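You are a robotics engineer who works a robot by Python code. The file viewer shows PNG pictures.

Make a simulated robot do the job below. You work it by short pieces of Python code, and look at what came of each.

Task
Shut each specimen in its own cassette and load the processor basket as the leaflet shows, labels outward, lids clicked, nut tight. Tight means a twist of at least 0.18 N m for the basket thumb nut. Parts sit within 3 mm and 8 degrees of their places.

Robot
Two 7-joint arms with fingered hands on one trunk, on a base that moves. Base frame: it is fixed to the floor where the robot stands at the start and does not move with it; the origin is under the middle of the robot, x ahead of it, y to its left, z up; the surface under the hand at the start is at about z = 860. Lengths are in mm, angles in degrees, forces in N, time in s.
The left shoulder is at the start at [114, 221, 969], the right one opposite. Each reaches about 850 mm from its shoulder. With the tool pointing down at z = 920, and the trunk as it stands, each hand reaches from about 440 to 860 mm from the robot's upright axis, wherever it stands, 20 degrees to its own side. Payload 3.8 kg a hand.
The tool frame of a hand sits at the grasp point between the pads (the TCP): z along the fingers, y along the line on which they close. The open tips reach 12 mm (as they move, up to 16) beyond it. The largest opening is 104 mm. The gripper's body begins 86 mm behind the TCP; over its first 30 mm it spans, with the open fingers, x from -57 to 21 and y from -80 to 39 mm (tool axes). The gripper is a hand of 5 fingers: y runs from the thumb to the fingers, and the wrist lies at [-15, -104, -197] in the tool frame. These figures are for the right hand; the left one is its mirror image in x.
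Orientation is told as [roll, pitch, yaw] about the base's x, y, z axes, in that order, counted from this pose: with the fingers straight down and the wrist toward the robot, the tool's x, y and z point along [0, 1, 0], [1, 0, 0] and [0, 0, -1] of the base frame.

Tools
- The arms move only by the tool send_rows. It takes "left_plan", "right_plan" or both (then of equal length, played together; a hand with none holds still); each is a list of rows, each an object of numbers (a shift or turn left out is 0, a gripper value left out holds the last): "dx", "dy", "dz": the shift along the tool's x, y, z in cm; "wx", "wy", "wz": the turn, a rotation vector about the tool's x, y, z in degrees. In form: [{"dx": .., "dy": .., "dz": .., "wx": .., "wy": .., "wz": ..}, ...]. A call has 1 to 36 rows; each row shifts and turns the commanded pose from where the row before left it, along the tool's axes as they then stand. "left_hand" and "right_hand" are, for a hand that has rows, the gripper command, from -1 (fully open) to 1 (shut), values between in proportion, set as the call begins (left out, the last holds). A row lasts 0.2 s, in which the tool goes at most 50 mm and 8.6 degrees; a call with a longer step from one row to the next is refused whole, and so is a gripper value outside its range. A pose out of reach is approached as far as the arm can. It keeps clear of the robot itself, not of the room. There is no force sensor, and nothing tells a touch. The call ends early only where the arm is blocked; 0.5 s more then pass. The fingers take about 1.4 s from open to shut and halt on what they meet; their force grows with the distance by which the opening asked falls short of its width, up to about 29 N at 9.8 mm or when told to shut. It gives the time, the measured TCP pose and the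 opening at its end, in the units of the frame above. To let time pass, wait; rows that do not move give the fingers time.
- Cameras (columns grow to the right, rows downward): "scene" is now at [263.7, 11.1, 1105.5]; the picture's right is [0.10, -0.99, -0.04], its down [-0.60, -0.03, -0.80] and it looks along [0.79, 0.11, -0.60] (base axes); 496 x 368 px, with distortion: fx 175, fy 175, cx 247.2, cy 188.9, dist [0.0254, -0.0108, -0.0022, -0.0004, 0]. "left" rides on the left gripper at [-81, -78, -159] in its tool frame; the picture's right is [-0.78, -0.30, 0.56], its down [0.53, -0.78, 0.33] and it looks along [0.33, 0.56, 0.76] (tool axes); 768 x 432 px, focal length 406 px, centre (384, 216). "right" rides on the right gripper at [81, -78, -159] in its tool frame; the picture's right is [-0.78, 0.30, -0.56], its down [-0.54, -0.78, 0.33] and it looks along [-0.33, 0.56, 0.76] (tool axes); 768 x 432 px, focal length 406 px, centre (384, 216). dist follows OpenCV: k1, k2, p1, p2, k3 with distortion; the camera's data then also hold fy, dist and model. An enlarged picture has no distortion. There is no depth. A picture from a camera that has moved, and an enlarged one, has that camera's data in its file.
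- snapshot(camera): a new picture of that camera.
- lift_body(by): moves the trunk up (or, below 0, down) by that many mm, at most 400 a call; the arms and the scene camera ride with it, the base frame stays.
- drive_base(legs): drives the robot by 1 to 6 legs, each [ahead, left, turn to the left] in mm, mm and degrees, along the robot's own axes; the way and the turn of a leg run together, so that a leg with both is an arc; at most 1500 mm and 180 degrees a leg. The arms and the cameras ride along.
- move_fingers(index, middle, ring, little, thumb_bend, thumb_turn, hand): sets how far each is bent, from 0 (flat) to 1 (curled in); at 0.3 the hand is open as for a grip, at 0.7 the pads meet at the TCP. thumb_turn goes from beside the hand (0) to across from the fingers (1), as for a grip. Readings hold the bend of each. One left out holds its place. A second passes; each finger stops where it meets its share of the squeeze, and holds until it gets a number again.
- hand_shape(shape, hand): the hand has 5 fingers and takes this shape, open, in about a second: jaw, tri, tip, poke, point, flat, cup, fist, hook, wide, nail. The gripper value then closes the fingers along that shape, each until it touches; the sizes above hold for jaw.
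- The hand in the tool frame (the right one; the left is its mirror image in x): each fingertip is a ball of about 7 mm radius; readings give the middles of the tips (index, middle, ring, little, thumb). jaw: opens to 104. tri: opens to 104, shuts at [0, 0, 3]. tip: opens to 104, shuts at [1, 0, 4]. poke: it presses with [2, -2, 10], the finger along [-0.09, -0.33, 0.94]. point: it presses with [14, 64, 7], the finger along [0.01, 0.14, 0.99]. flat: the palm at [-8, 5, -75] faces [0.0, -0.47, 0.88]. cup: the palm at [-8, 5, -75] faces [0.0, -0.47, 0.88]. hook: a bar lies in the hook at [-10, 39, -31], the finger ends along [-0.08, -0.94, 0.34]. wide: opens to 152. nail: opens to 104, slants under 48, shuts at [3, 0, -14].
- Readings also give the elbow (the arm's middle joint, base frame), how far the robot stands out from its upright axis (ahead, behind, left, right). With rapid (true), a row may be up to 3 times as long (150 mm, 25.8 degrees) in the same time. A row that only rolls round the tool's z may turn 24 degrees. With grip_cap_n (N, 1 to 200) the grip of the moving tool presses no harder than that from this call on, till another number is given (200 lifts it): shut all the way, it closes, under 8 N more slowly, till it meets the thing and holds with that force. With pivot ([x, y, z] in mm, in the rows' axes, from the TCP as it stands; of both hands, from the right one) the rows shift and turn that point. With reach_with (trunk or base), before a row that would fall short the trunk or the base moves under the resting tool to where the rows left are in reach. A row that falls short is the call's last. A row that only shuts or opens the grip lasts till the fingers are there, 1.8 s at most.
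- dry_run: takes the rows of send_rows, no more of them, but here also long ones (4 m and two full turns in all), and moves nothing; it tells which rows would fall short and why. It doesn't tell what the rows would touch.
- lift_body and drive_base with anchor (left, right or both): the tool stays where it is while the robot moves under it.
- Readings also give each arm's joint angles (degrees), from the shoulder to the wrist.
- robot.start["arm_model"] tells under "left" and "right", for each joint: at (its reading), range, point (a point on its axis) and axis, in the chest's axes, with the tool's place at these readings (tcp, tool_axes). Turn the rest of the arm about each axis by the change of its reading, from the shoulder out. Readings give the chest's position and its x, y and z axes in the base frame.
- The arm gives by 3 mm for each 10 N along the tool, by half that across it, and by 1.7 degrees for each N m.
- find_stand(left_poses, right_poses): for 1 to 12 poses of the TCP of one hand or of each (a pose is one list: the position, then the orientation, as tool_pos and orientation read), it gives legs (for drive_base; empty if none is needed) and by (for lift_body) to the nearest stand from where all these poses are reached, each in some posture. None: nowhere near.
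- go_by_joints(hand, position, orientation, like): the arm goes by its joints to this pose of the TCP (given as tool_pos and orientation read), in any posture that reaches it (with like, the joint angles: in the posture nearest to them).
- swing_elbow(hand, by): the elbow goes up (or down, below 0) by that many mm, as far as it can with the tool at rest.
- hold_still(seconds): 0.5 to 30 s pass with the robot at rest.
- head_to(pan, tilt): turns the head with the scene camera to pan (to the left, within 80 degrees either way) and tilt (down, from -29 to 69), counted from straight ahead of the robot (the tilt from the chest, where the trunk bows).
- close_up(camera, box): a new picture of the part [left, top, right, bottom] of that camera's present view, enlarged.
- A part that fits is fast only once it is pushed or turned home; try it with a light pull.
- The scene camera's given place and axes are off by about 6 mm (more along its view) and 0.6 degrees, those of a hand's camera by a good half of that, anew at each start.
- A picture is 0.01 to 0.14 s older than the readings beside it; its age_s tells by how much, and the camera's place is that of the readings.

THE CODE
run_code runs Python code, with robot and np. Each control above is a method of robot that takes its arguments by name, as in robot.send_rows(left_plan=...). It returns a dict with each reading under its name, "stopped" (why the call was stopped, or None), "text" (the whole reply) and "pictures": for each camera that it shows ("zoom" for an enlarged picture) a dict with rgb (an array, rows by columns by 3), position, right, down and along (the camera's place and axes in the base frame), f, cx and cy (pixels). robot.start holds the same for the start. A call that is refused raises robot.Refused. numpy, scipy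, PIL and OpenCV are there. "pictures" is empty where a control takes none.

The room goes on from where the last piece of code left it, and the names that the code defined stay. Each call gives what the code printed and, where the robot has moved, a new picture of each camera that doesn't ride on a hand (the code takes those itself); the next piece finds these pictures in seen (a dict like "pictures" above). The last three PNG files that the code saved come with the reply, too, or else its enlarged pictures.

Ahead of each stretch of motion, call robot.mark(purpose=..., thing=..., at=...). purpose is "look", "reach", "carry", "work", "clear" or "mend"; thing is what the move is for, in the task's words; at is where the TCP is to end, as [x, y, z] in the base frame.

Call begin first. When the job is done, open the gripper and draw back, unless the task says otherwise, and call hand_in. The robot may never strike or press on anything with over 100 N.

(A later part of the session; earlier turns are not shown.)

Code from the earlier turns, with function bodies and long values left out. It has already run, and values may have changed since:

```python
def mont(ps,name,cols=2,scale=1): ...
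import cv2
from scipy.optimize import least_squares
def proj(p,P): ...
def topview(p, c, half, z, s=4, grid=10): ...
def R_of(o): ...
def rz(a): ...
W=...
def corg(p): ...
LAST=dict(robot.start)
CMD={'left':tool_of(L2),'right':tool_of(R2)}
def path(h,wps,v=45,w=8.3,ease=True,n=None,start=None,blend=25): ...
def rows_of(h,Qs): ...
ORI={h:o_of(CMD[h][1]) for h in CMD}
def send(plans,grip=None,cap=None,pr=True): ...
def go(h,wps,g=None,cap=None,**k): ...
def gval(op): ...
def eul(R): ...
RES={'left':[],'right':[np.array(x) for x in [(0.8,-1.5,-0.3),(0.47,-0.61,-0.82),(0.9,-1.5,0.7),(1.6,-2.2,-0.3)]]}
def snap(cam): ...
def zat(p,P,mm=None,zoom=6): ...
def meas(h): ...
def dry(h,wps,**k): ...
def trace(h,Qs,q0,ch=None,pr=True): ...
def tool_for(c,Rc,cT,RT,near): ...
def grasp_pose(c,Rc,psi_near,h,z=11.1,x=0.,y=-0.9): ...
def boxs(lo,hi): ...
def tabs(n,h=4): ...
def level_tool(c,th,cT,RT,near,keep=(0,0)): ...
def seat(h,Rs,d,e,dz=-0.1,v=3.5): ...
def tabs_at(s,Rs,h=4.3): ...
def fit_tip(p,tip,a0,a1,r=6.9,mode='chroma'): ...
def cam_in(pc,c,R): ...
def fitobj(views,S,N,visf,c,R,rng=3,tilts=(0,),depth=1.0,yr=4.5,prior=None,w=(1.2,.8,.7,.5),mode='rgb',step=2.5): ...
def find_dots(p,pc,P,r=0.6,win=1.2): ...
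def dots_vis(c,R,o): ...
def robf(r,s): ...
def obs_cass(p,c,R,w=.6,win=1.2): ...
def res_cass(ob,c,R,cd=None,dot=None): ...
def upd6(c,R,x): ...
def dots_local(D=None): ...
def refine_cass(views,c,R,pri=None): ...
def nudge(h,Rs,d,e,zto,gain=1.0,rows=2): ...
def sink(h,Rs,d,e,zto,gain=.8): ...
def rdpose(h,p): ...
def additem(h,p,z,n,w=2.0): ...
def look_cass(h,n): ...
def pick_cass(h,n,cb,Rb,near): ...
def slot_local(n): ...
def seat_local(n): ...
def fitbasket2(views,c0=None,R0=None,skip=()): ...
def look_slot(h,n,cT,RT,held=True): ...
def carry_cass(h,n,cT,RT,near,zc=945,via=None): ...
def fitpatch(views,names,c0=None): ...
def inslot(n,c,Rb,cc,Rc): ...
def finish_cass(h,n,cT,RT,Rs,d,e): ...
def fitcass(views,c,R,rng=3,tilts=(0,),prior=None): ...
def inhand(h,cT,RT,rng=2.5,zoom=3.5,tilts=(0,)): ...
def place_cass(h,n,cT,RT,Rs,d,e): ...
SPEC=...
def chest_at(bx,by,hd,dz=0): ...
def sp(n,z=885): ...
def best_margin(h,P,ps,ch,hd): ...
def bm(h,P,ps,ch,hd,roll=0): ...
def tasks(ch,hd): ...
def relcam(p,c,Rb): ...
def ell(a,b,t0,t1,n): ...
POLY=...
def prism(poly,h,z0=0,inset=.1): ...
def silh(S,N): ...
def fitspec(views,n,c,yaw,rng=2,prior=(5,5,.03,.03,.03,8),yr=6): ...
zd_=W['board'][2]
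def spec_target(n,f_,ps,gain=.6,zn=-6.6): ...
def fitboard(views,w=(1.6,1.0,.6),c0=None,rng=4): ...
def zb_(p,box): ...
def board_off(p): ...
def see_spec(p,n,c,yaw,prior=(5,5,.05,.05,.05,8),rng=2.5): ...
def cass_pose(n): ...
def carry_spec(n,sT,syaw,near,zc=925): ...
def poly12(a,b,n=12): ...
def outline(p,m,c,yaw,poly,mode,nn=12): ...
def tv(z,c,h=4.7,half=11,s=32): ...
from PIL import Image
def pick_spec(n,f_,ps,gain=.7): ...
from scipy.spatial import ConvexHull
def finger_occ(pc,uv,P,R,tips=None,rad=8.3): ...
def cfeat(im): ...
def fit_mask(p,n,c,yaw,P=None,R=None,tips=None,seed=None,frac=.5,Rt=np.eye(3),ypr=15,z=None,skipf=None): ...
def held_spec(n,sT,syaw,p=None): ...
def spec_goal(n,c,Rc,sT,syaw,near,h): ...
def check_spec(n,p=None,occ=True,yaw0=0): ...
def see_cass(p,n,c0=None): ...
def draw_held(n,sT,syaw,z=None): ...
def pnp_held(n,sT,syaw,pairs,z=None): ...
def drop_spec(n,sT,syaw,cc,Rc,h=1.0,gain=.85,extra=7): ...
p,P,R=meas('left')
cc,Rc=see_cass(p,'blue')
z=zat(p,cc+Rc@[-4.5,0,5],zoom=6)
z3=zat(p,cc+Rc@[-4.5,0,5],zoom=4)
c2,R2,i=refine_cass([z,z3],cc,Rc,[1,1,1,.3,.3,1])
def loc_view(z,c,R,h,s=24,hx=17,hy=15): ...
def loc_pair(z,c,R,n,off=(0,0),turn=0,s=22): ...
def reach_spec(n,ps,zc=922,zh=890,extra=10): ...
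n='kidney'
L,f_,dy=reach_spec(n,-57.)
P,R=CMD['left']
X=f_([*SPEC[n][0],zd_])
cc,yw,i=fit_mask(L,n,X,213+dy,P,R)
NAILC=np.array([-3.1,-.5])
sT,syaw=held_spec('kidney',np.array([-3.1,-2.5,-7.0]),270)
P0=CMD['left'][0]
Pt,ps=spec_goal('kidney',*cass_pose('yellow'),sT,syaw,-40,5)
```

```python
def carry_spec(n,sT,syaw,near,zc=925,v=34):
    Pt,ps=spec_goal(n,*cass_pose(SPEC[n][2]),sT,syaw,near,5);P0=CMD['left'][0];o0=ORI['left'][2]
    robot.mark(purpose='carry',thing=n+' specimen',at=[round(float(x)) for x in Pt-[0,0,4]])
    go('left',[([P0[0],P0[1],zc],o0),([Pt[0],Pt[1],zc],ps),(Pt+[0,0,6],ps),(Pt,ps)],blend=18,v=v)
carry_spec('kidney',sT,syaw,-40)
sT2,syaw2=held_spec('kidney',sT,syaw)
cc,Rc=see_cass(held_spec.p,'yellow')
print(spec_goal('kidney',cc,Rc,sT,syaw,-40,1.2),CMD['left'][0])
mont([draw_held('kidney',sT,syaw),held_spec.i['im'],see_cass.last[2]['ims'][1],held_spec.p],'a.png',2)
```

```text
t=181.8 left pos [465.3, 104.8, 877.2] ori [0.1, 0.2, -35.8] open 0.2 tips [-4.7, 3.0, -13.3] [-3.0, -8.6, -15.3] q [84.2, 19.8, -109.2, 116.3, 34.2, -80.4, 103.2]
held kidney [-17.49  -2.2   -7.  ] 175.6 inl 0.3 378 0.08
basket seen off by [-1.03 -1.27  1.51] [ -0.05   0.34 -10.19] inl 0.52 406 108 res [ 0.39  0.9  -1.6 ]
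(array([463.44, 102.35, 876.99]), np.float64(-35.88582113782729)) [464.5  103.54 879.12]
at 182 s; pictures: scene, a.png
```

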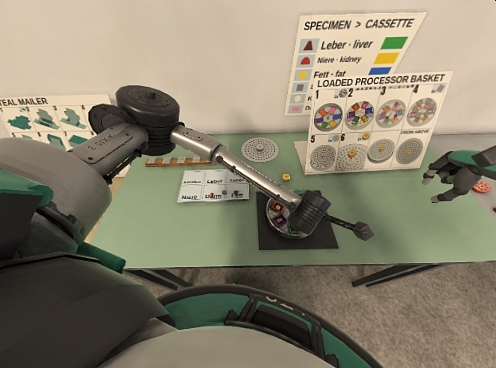

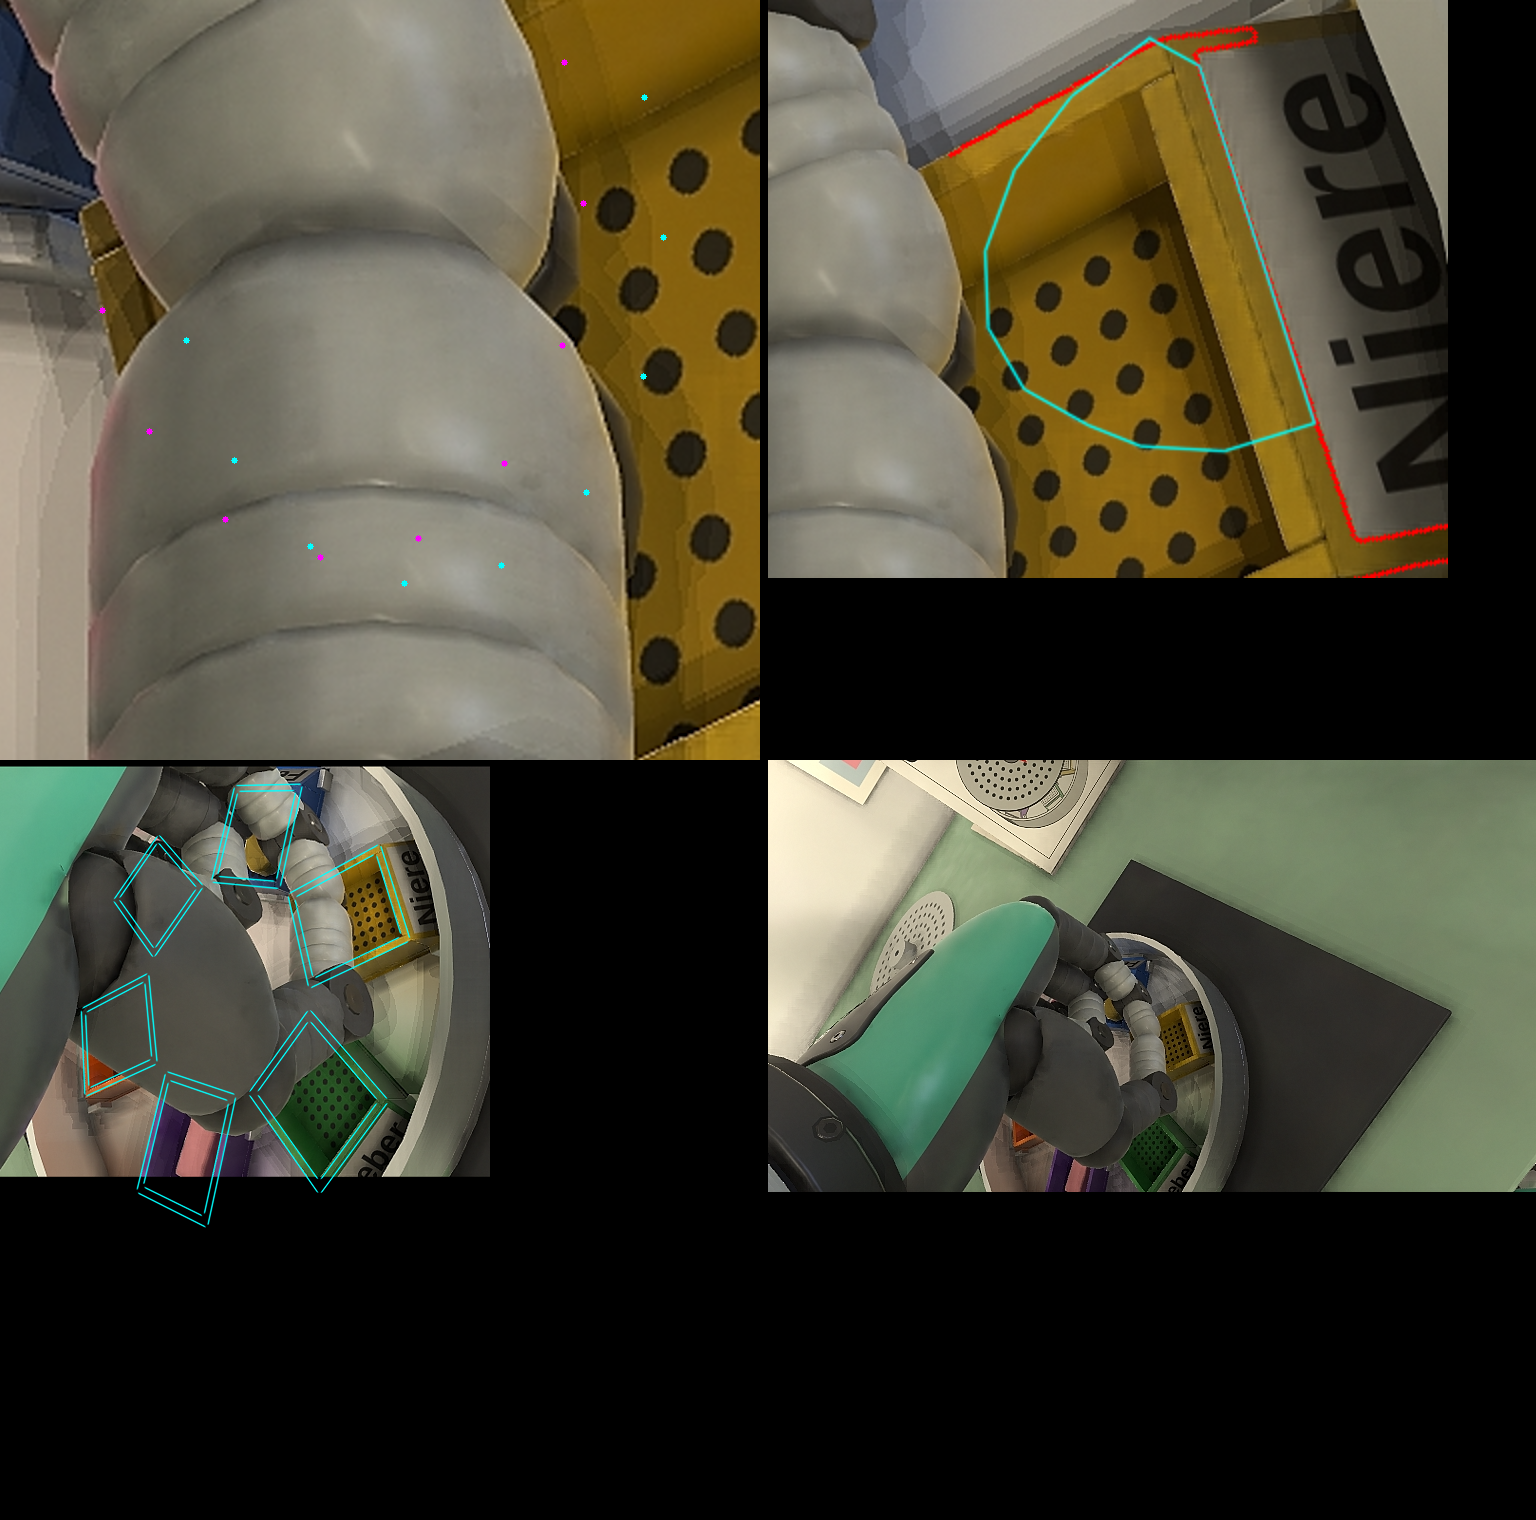

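```python
s=snap('scene');zs=zat(s,[630,360,871],zoom=6)
mont([zs,topview(corg(zs),[640,350],55,zd_+2.5,s=7)],'a.png',scale=1.5)
```

```text
at 182 s; pictures: none, as the robot has not moved
```

View a.png

```text
The path a.png is not an absolute path, it should start with `/`. Maybe you meant /a.png?
```

```python
Image.fromarray(cv2.resize(np.asarray(zs['rgb']).astype(np.uint8),None,fx=2.5,fy=2.5,interpolation=cv2.INTER_CUBIC)).save('c.png')
Image.fromarray(topview(corg(zs),[640,350],55,zd_+2.5,s=7)).save('d.png')
```

```text
at 182 s; pictures: c.png, d.png
```

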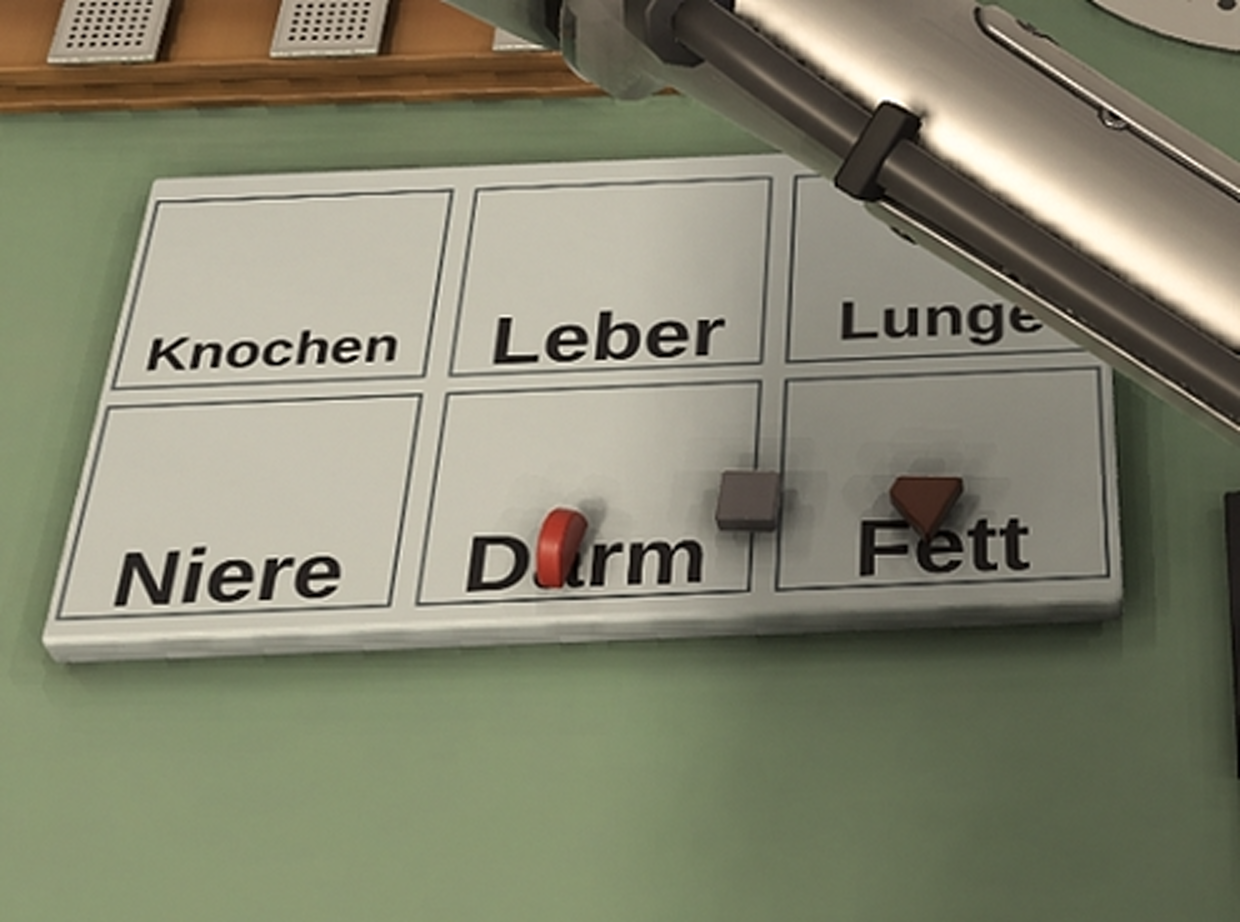

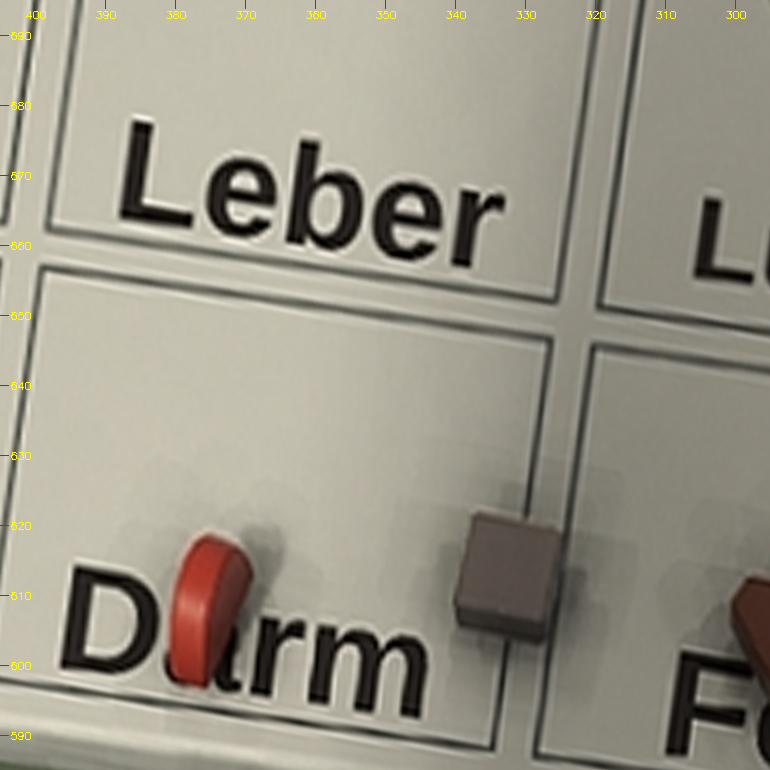

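```python
zk0=i['z'];Ck0=cc_k=f_([*SPEC['kidney'][0],zd_])
im=topview(corg(zk0),Ck0,12,Ck0[2]+5,s=28,grid=0).astype(np.float32)[...,0]
e=cv2.GaussianBlur(im,(0,0),3)-cv2.GaussianBlur(im,(0,0),25)
a=np.clip(128+e*18,0,255).astype(np.uint8)
# standing pose
best=[]
Rs=lambda yw:rz(yw)@np.array([[1,0,0],[0,0,1],[0,-1,0.]])   # local +Y down
V=np.r_[np.c_[POLY['kidney'],np.full(9,-2.5)],np.c_[POLY['kidney'],np.full(9,2.5)]]
def fit_stand(z,c,yw):
    pc=corg(z);F=cfeat(z['rgb']);M=(F[...,0]>.13).astype(np.uint8);k,lab=cv2.connectedComponents(M);u=proj(pc,np.array(c)).astype(int)
    yy,xx=np.nonzero(M);j=lab[yy,xx][np.argmin(np.hypot(xx-u[0],yy-u[1]))];ct=max(cv2.findContours((lab==j).astype(np.uint8),cv2.RETR_EXTERNAL,cv2.CHAIN_APPROX_NONE)[0],key=len)[:,0].astype(float)
    s=pc['f']/((np.array(c)-pc['position'])@pc['along'])
    def hull(x): u=proj(pc,V@Rs(yw+x[2]).T+c+[x[0],x[1],0]);return u[ConvexHull(u).vertices]
    def res(x):
        h=hull(x);e=np.roll(h,-1,0)-h;nn=np.c_[e[:,1],-e[:,0]];nn/=np.linalg.norm(nn,axis=1,keepdims=True);return (np.einsum('pkj,kj->pk',ct[:,None]-h[None],nn).max(1)+.5)/s-x[3]
    so=least_squares(lambda x:np.r_[res(x),x[3]],np.zeros(4));so=least_squares(lambda x:np.r_[robf(res(x),.2),x[3]],so.x)
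    im=np.asarray(z['rgb']).astype(np.uint8).copy();cv2.polylines(im,[(hull(so.x)*16).astype(np.int32)],True,(0,255,255),1,cv2.LINE_AA,4)
    return c+[so.x[0],so.x[1],0],yw+so.x[2],np.std(res(so.x)),im
ck,ywk,sd,im=fit_stand(zs,np.array([606,375,zd_+5.87]),-20);print(ck,ywk,sd)
print('lung by scene',see_spec({**s},'lung',np.array([*SPEC['lung'][0],zd_]),-12)[:2],SPEC['lung'])
mont([np.dstack([a]*3),im],'e.png')
```

```text
[607.16 375.16 876.75] -22.275257171106006 0.3969659791386705
lung by scene (array([612.25, 332.33, 870.88]), np.float64(-12.664428243331361)) (array([611.88, 332.67]), np.float64(-11.793535863140134), 'pink')
at 182 s; pictures: e.png
```

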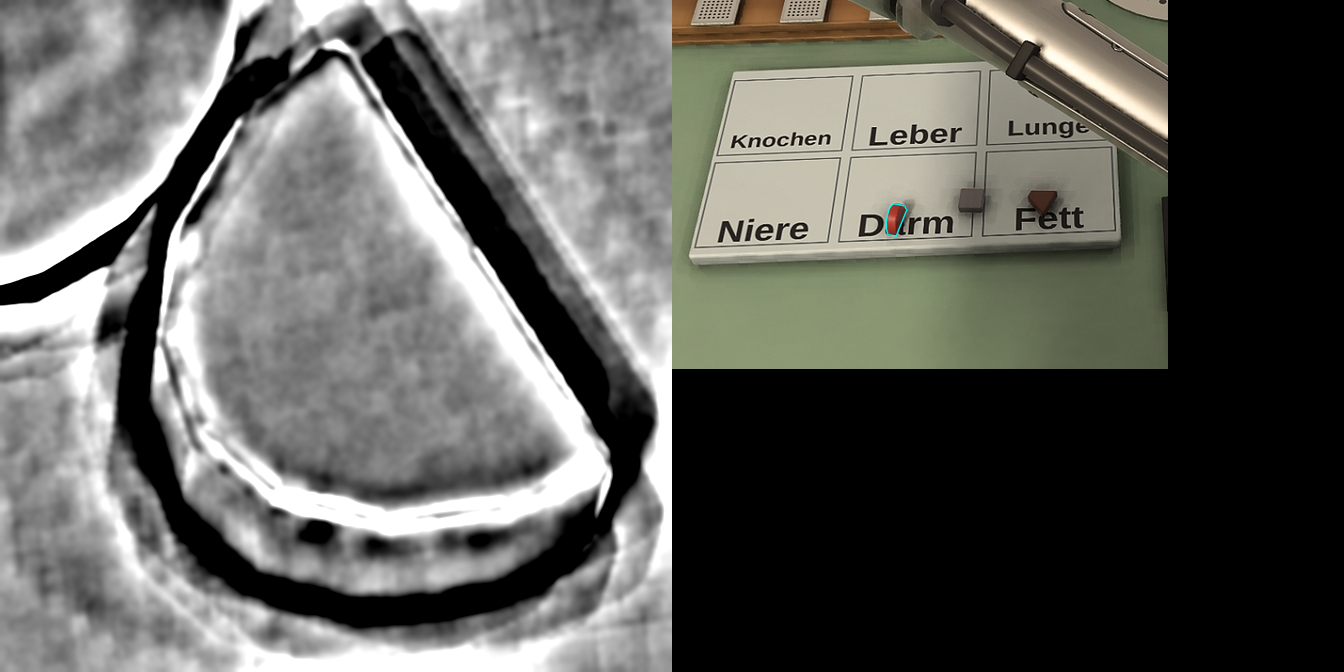

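```python
ps=ywk-90;Rk=R_of([0,0,ps]);ey=Rk[:,1];ex=Rk[:,0]
# index ball centre at opening 24: tool (-2.3,19.3,-13.5); want it 7+2.5+3 mm from the kidney's middle, 10.5 over the board
ball=np.array([ck[0],ck[1],zd_+10.5])+ey*12.5
Pk=ball-Rk@[-2.4,19.3,-13.5];print(Pk,ps)
P0=CMD['left'][0]
wps=[([P0[0],P0[1],922],ORI['left'][2]),([Pk[0],Pk[1],922],ps),([Pk[0],Pk[1],888],ps)]
dry('left',wps,blend=14,v=40)
```

```text
[611.96 380.54 867.88] -112.275257171106
left 13 rows: every row is in reach
at 182 s; pictures: scene
```

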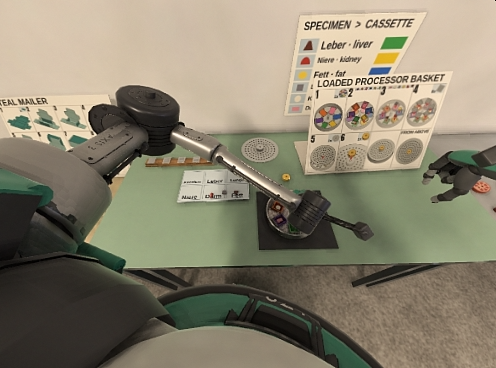

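```python
Qs=path('left',wps,blend=14,v=40)
out,ms=trace('left',Qs,LAST['left_joint angles'])
print(np.round(out))
print({k:v['range'] for k,v in enumerate(robot.start['arm_model']['left']['joints'])} if 'joints' in robot.start['arm_model']['left'] else robot.start['arm_model']['left'])
```

```text
left margins [26, 21, 16, 12, 11, 10, 12, 14, 18, 23, 28, 32, 33] end [ 64.  82. -82. 111. 115. -52. -70.]
[[  84.   21. -105.  118.   35.  -83.  101.]
 [  85.   27. -103.  123.   37.  -82.   94.]
 [  84.   37. -102.  128.   35.  -74.   84.]
 [  83.   47. -101.  132.   36.  -66.   72.]
 [  81.   56. -100.  133.   40.  -57.   58.]
 [  80.   65.  -98.  134.   47.  -49.   41.]
 [  79.   72.  -97.  132.   60.  -43.   21.]
 [  78.   77.  -95.  130.   76.  -40.   -2.]
 [  76.   81.  -92.  126.   91.  -41.  -25.]
 [  73.   83.  -88.  121.  104.  -46.  -45.]
 [  71.   84.  -85.  116.  113.  -52.  -61.]
 [  67.   83.  -84.  112.  115.  -53.  -69.]
 [  64.   82.  -82.  111.  115.  -52.  -70.]]
{'at': [50.47, 100.38, 30.09, 116.94, 109.56, -104.17, 32.87], 'range': [[-66.0, 170.0], [-23.0, 147.0], [-147.0, 147.0], [2.0, 144.0], [-164.0, 164.0], [-115.0, 115.0], [-172.0, 172.0]], 'point': [[39.6, 152.0, 0.2], [39.6, 221.0, 0.2], [27.4, 307.2, 10.2], [4.0, 505.5, 62.7], [25.2, 475.0, 165.3], [73.1, 357.7, 348.8], [120.0, 357.7, 320.1]], 'axis': [[0.0, -1.0, -0.0001], [0.6363, -0.0001, 0.7714], [0.1391, -0.9836, -0.1148], [0.9755, 0.156, -0.1548], [-0.2147, 0.5263, -0.8228], [-0.2823, -0.8399, -0.4635], [-0.854, -0.0001, 0.5203]], 'slides': [False, False, False, False, False, False, False], 'tcp': [242.9, 342.7, 204.0], 'tool_axes': [[0.0, 1.0, 0.0001], [0.9295, 0.0, 0.3689], [0.3689, 0.0001, -0.9295]]}
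at 182 s; pictures: none, as the robot has not moved
```

```python
robot.mark(purpose='mend',thing='kidney specimen',at=[round(float(x)) for x in Pk])
go('left',wps,g=gval(25),blend=14,v=40)
L,P,R=meas('left');f_,dy=board_off(L)
zk=zat(L,f_(ck),zoom=5);ck2,ywk2,sd,im=fit_stand(zk,f_(ck),ywk);print(ck2-f_(ck),ywk2,sd)
mont([L,im],'a.png')
```

```text
t=184.7 left pos [613.9, 381.9, 885.6] ori [0.1, -0.1, -112.3] open 24.7 tips [-2.4, 20.5, -13.2] [-2.4, -21.1, -15.1] q [95.2, 81.4, -116.9, 110.7, 119.9, -48.0, -73.2]
Traceback (most recent call last):
  File "code110", line 15, in board_off
    c,Rb,ib=fitboard(zs,c0=b[:3]-np.mean(RES[h][-2:],0))
            ~~~~~~~~^^^^^^^^^^^^^^^^^^^^^^^^^^^^^^^^^^^^
  File "code110", line 6, in fitboard
    o=fit6(views,S,N,c0+np.array(off),rz(b[3]),w=w,mode='line',step=3,prior=[8,8,3,.2,.2,1],visf=lambda *a:np.ones(len(S),bool))
  File "code21", line 15, in fit6
    s=least_squares(f,np.zeros(6));c=c+s.x[:3];R=Rot.from_rotvec(np.radians(s.x[3:])).as_matrix()@R
  File "code21", line 12, in f
    r=np.concatenate([edge_res(pc,S,E) for pc,E in Es if len(E)])
ValueError: need at least one array to concatenate
at 185 s; pictures: scene, 695_zoom.png, 696_zoom.png
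```

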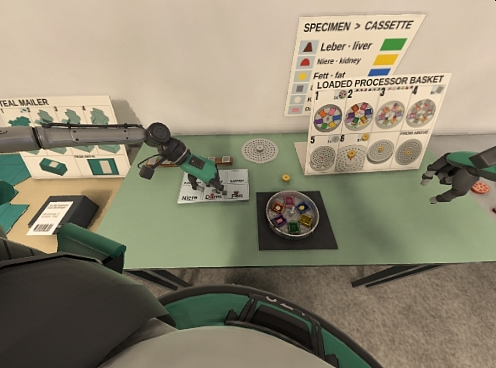

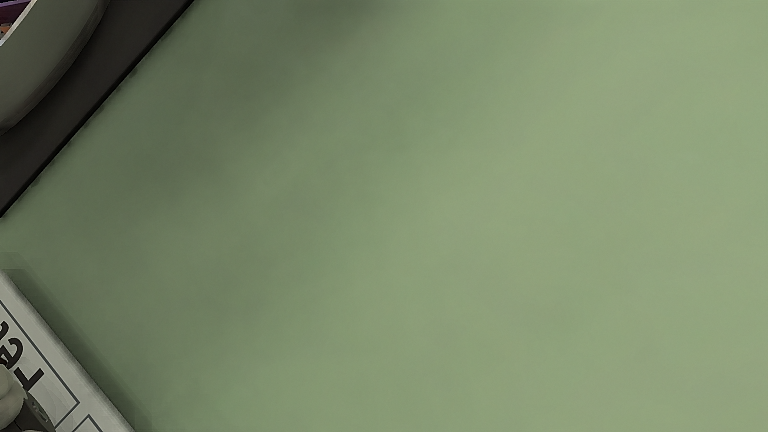

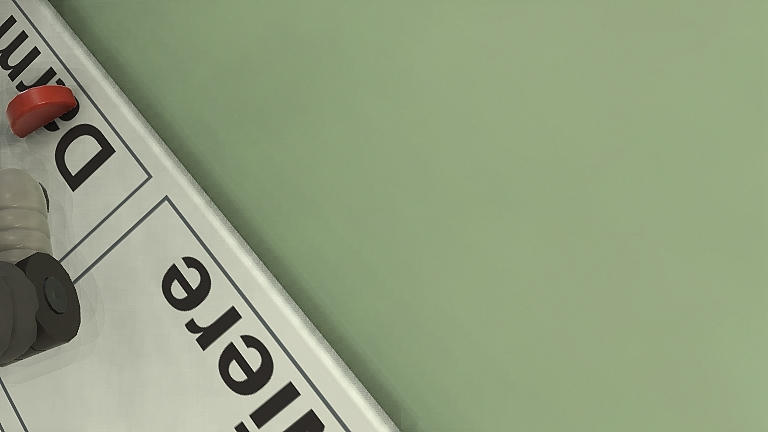

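```python
def board_off(p,boxes=([340,0,724,216],[384,216,768,432])):
    h=p['cam'];zs=[zb_(p,b) for b in boxes];b=W['board'];r=-np.mean(RES[h][-2:],0)
    try:
        c,Rb,ib=fitboard(zs,c0=b[:3]+r)
        print('board seen off by',c-b[:3],eul(Rb)-[0,0,b[3]],'n',ib['n'],'inl',round(ib['inl'],2),ib['sd'][:3],'res',-r)
    except ValueError:
        print('no board fit; res',-r);c,Rb=b[:3]+r,rz(b[3])
    return lambda X:c+Rb@rz(b[3]).T@(np.array(X,float)-b[:3]),eul(Rb)[2]-b[3]
f_,dy=board_off(L,([280,130,536,274],[280,260,586,432]))
print(f_(ck)-ck)
zk=zat(L,f_(ck),zoom=5);ck2,ywk2,sd,im=fit_stand(zk,f_(ck),ywk);print(ck2-f_(ck),ywk2,sd)
mont([L,im],'a.png')
```

```text
board seen off by [-2.39 -1.66  0.65] [0.26 0.04 0.  ] n 108 inl 0.97 [0.06 0.14 0.22] res [ 1.    2.02 -1.06]
[-2.39 -1.69  0.71]
[-0.52 -0.09  0.  ] -23.379490459725382 0.10595676128470852
at 185 s; pictures: a.png
```

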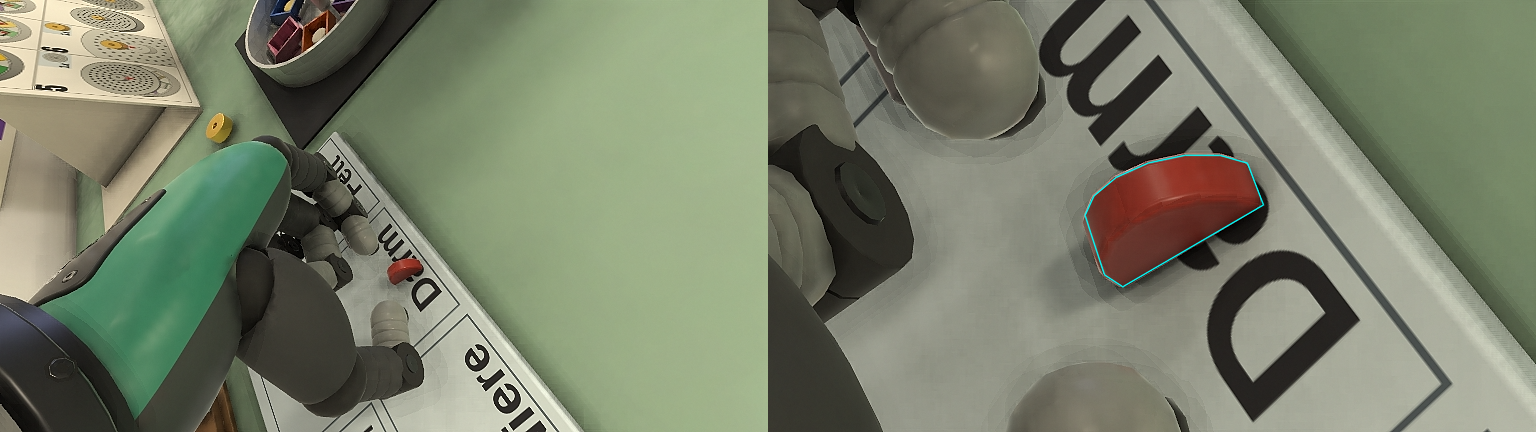

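```python
ps=ywk2-90;Rk=R_of([0,0,ps]);ey=Rk[:,1]
ball=np.array([ck2[0],ck2[1],ck2[2]-5.87+10.8])+ey*12.5
Pk=ball-Rk@[-2.4,20.3,-13.4];print(Pk)
robot.mark(purpose='mend',thing='kidney specimen',at=[round(float(x)) for x in Pk-ey*9.5])
go('left',[(Pk,ps),(Pk-ey*9.5,ps)],v=6,blend=2)
L,P,R=meas('left');f_,dy=board_off(L,([280,130,536,274],[280,260,586,432]))
zk=zat(L,ck2,zoom=5);s=snap('scene');zs=zat(s,ck,zoom=6)
mont([zk,zs],'a.png')
```

```text
[609.55 379.59 868.99]
t=186.1 left pos [614.9, 388.3, 867.5] ori [0.2, -0.2, -113.4] open 24.7 tips [-2.4, 20.5, -13.2] [-2.4, -21.1, -15.1] q [92.5, 80.4, -117.1, 108.4, 121.4, -46.9, -77.4]
board seen off by [-2.44 -0.6   0.09] [ 0.25  0.11 -0.05] n 97 inl 0.94 [0.06 0.16 0.21] res [ 0.86  0.69 -0.33]
at 186 s; pictures: scene, a.png
```

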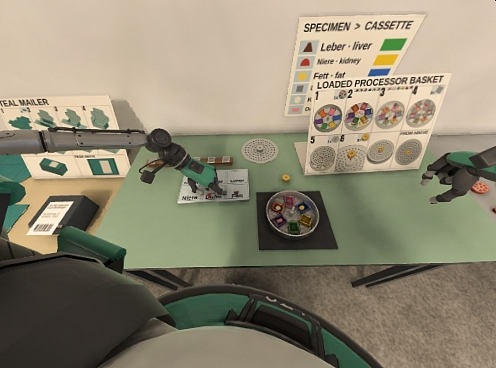

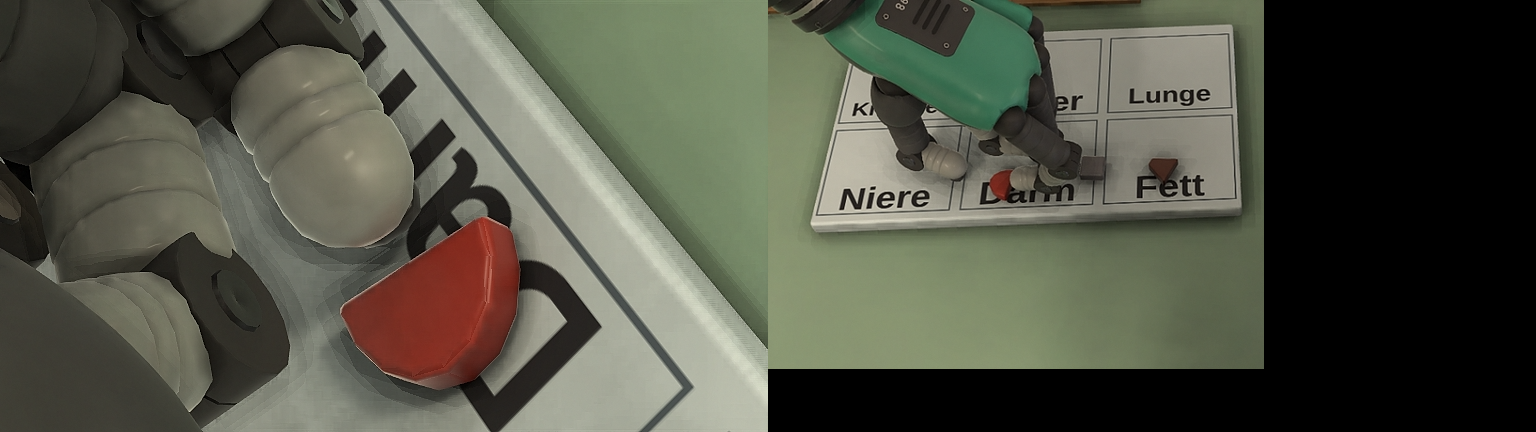

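```python
X0=np.array([ck2[0],ck2[1],f_([607,380,zd_])[2]])-ey*9
cc,yw,i=fit_mask(L,'kidney',X0,ps+270,P,R);print(cc,yw,i['inl'],i['n'],i['grow']);im0=i['im']
def pick_at(n,X,ps,zn=-8.0,cap=2.5,lift=16,via=None):
    Rk=R_of([0,0,ps]);Pt=X-Rk@[*NAILC,zn];print('target',Pt)
    robot.mark(purpose='reach',thing=n+' specimen',at=[round(float(x)) for x in Pt])
    go('left',([] if via is None else [([Pt[0],Pt[1],via],ps)])+[(Pt+[0,0,.5],ps)],v=7,blend=3)
    q=np.r_[Pt,0,0,ps];send({'left':[q]*5},{'left':1},cap=cap)
    robot.mark(purpose='carry',thing=n+' specimen',at=[round(float(x)) for x in cass_pose(SPEC[n][2])[0]+[0,0,7]])
    go('left',[(Pt+[0,0,lift],ps)],v=8)
assert i['inl']>.8
pick_at('kidney',cc,yw-270,via=867)
sT,syaw=held_spec('kidney',np.array([-3.1,-2.5,-7.3]),270)
mont([im0,draw_held('kidney',sT,syaw)],'a.png')
P0=CMD['left'][0];Pt,ps=spec_goal('kidney',*cass_pose('yellow'),sT,syaw,-40,5);print(Pt,ps)
dry('left',[([P0[0],P0[1],925],ORI['left'][2]),([Pt[0],Pt[1],925],ps),(Pt,ps)],blend=18,v=40)
```

```text
[608.24 383.63 871.12] 157.06762611914465 0.8813559322033898 236 0.07
target [610.9  381.96 863.12]
t=186.8 left pos [611.5, 384.2, 864.3] ori [0.0, -0.1, -112.8] open 25.3 tips [-1.9, 19.9, -14.6] [-2.4, -21.1, -15.1] q [91.8, 79.6, -117.2, 108.6, 120.8, -45.4, -76.2]
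t=188.4 left pos [611.1, 384.1, 863.8] ori [0.1, -0.1, -112.8] open 8.5 tips [-3.4, 9.4, -13.7] [-2.0, -14.2, -15.0] q [91.7, 79.5, -117.2, 108.6, 120.9, -45.3, -76.4]
t=189.5 left pos [611.6, 382.1, 877.3] ori [0.1, -0.1, -112.8] open 8.0 tips [-2.7, 9.7, -12.6] [-2.0, -14.2, -15.0] q [92.9, 80.8, -116.0, 110.1, 119.9, -47.1, -74.3]
held kidney [-2.17 -1.65 -7.3 ] 262.1 inl 0.66 160 0.03
[463.86 103.22 878.82] -31.97206231584414
left 13 rows: every row is in reach
at 190 s; pictures: scene, a.png
```

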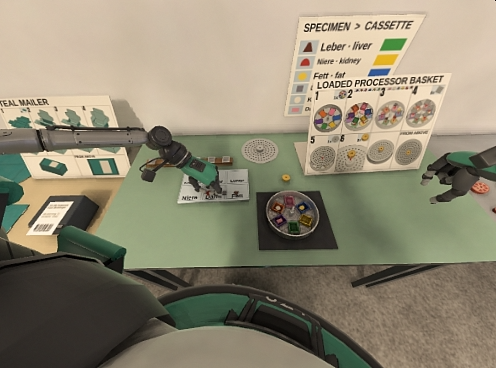

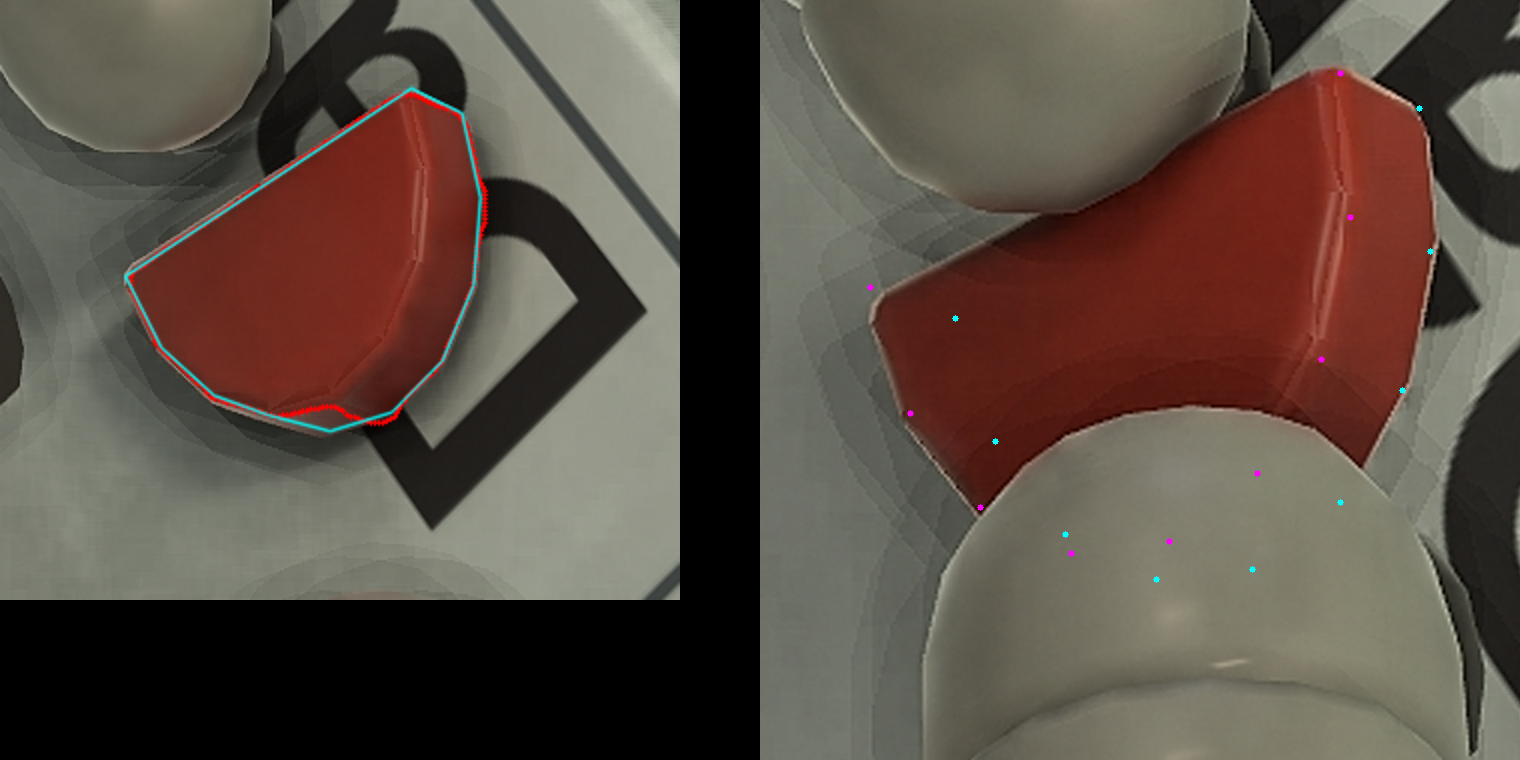

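```python
zA=held_spec.i['z'];imA=draw_held('kidney',sT,263.6,zA)
q=np.r_[CMD['left'][0]+[0,0,3],ORI['left']]
send({'left':[q]*4},None,cap=1.8)
sT2,syaw2=held_spec('kidney',sT,263.6)
imB=draw_held('kidney',sT,263.6)
Image.fromarray(np.hstack([imA,imB])).save('f.png')
```

```text
t=190.4 left pos [612.7, 380.8, 880.6] ori [0.1, -0.1, -112.8] open 7.3 tips [-2.7, 9.7, -12.6] [-3.0, -13.8, -15.1] q [93.2, 81.0, -115.8, 110.3, 119.8, -47.5, -74.0]
held kidney [-2.79 -2.11 -7.3 ] 267.3 inl 0.99 105 0.01
at 190 s; pictures: scene, f.png
```

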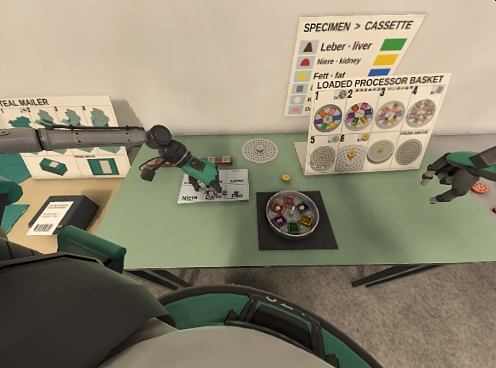

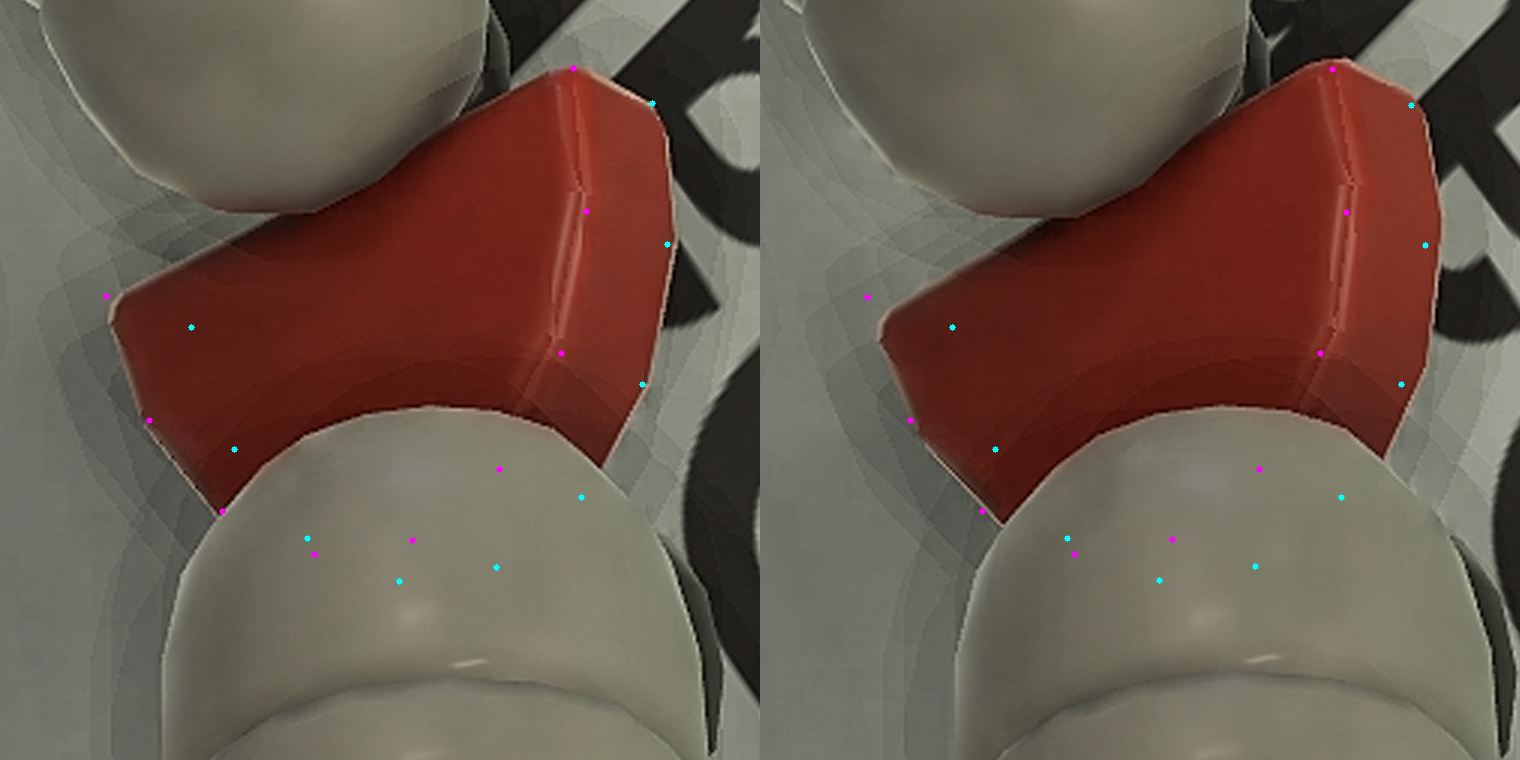

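```python
ps=ORI['left'][2];Pt=np.array([610.9,381.96,863.2])
robot.mark(purpose='mend',thing='kidney specimen',at=[611,382,863])
go('left',[(Pt,ps)],v=8)
q=np.r_[Pt,0,0,ps];send({'left':[q]*5},{'left':gval(9.3)},cap=3)
p,P,R=meas('left');z0=zat(p,P+R@sT+[0,0,2],zoom=5);imA=draw_held('kidney',sT,266,z0)
Image.fromarray(imA).save('f.png')
```

```text
t=191.7 left pos [613.0, 380.6, 863.3] ori [0.1, -0.2, -112.8] open 7.6 tips [-2.7, 9.7, -12.6] [-3.0, -13.8, -15.1] q [97.5, 78.8, -123.1, 108.6, 122.3, -44.6, -76.7]
t=192.8 left pos [613.3, 381.1, 862.8] ori [0.1, -0.2, -112.8] open 10.5 tips [-2.8, 11.7, -13.9] [-3.0, -14.8, -14.9] q [97.4, 78.8, -123.0, 108.6, 122.3, -44.6, -76.8]
at 193 s; pictures: scene, f.png
```

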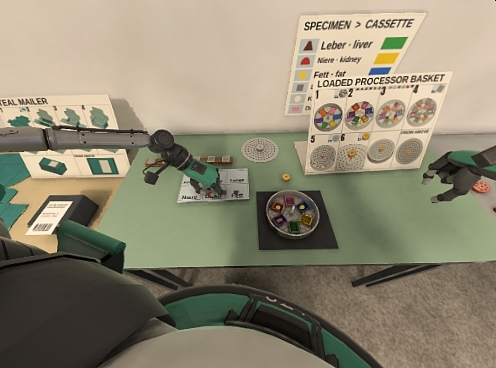

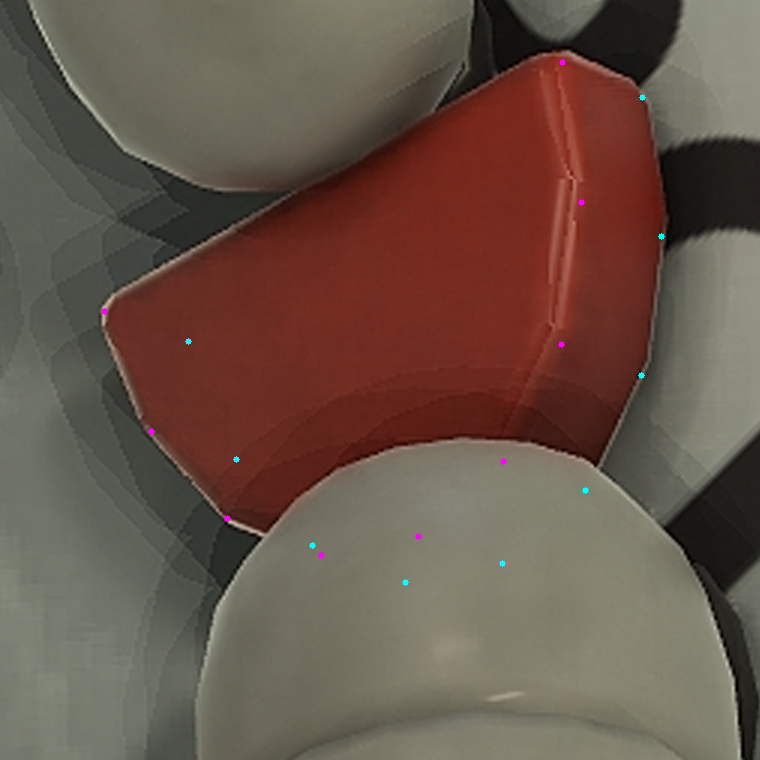

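```python
robot.mark(purpose='carry',thing='kidney specimen',at=[464,103,875])
go('left',[(Pt+[0,0,16],ps)],v=8)
sT2,syaw2=held_spec('kidney',sT,266)
imB=draw_held('kidney',sT,266)
Image.fromarray(np.hstack([imA,imB])).save('f.png')
```

```text
t=193.9 left pos [612.7, 382.4, 878.9] ori [0.1, -0.1, -112.8] open 9.1 tips [-2.3, 10.2, -13.5] [-3.0, -14.8, -14.9] q [98.9, 80.6, -121.9, 110.5, 120.8, -46.7, -74.6]
held kidney [-2.66 -1.9  -7.3 ] 266.2 inl 0.97 118 -0.01
at 194 s; pictures: scene, f.png
```

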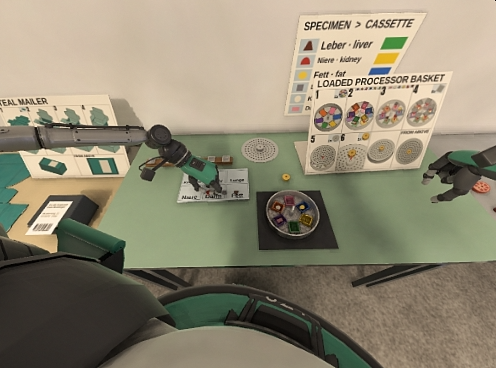

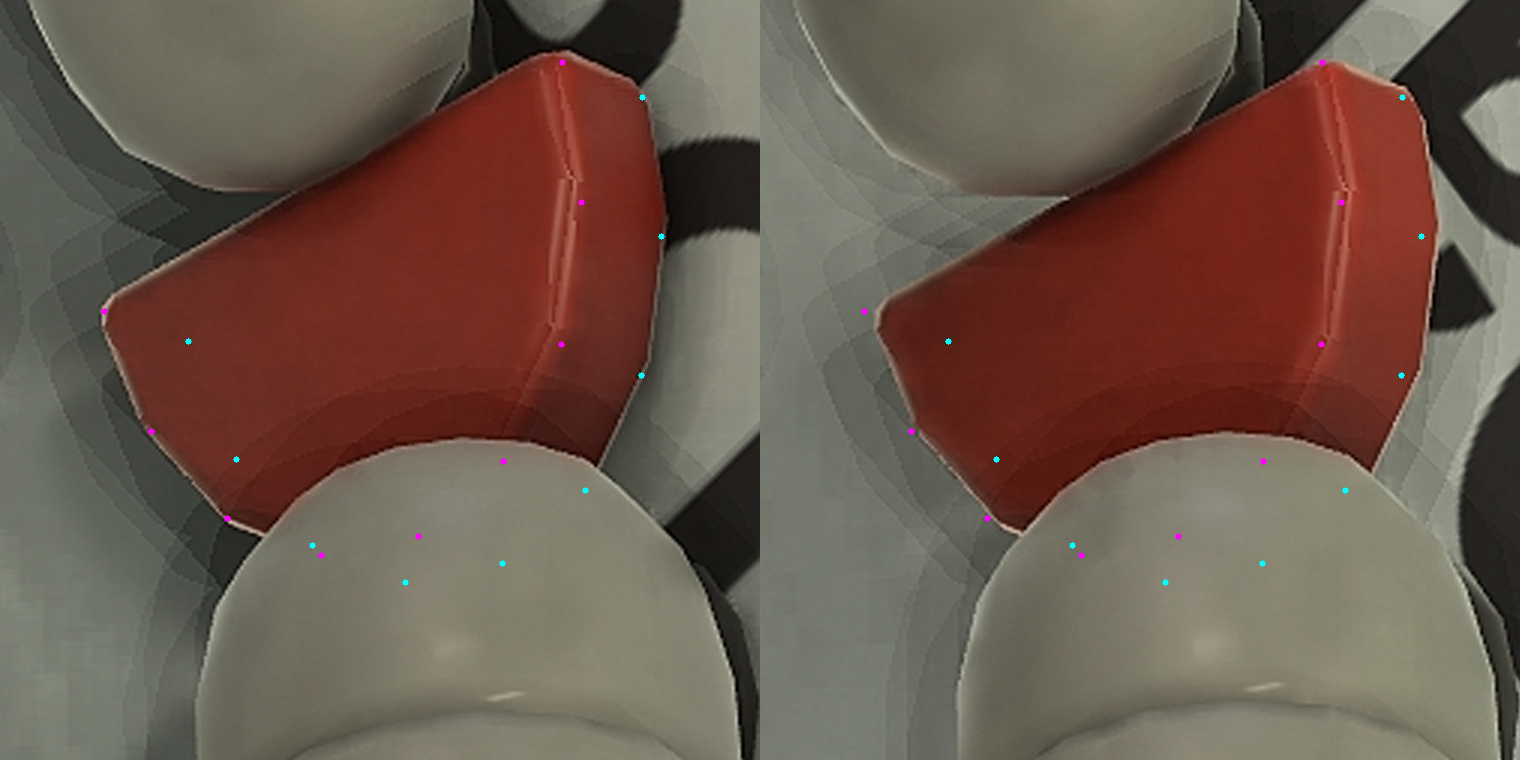

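```python
go('left',[(Pt+[0,0,24],ps)],v=3)
sT2,syaw2=held_spec('kidney',sT,266)
imC=draw_held('kidney',sT,266)
Image.fromarray(np.hstack([imB,imC])).save('f.png')
```

```text
t=194.9 left pos [611.9, 381.9, 886.6] ori [0.1, -0.1, -112.8] open 10.3 tips [-2.3, 10.2, -13.5] [-4.4, -15.3, -15.5] q [99.6, 81.3, -121.3, 111.2, 120.4, -47.8, -73.6]
held kidney [-2.96 -1.87 -7.3 ] 269.6 inl 0.96 119 -0.04
at 195 s; pictures: scene, f.png
```

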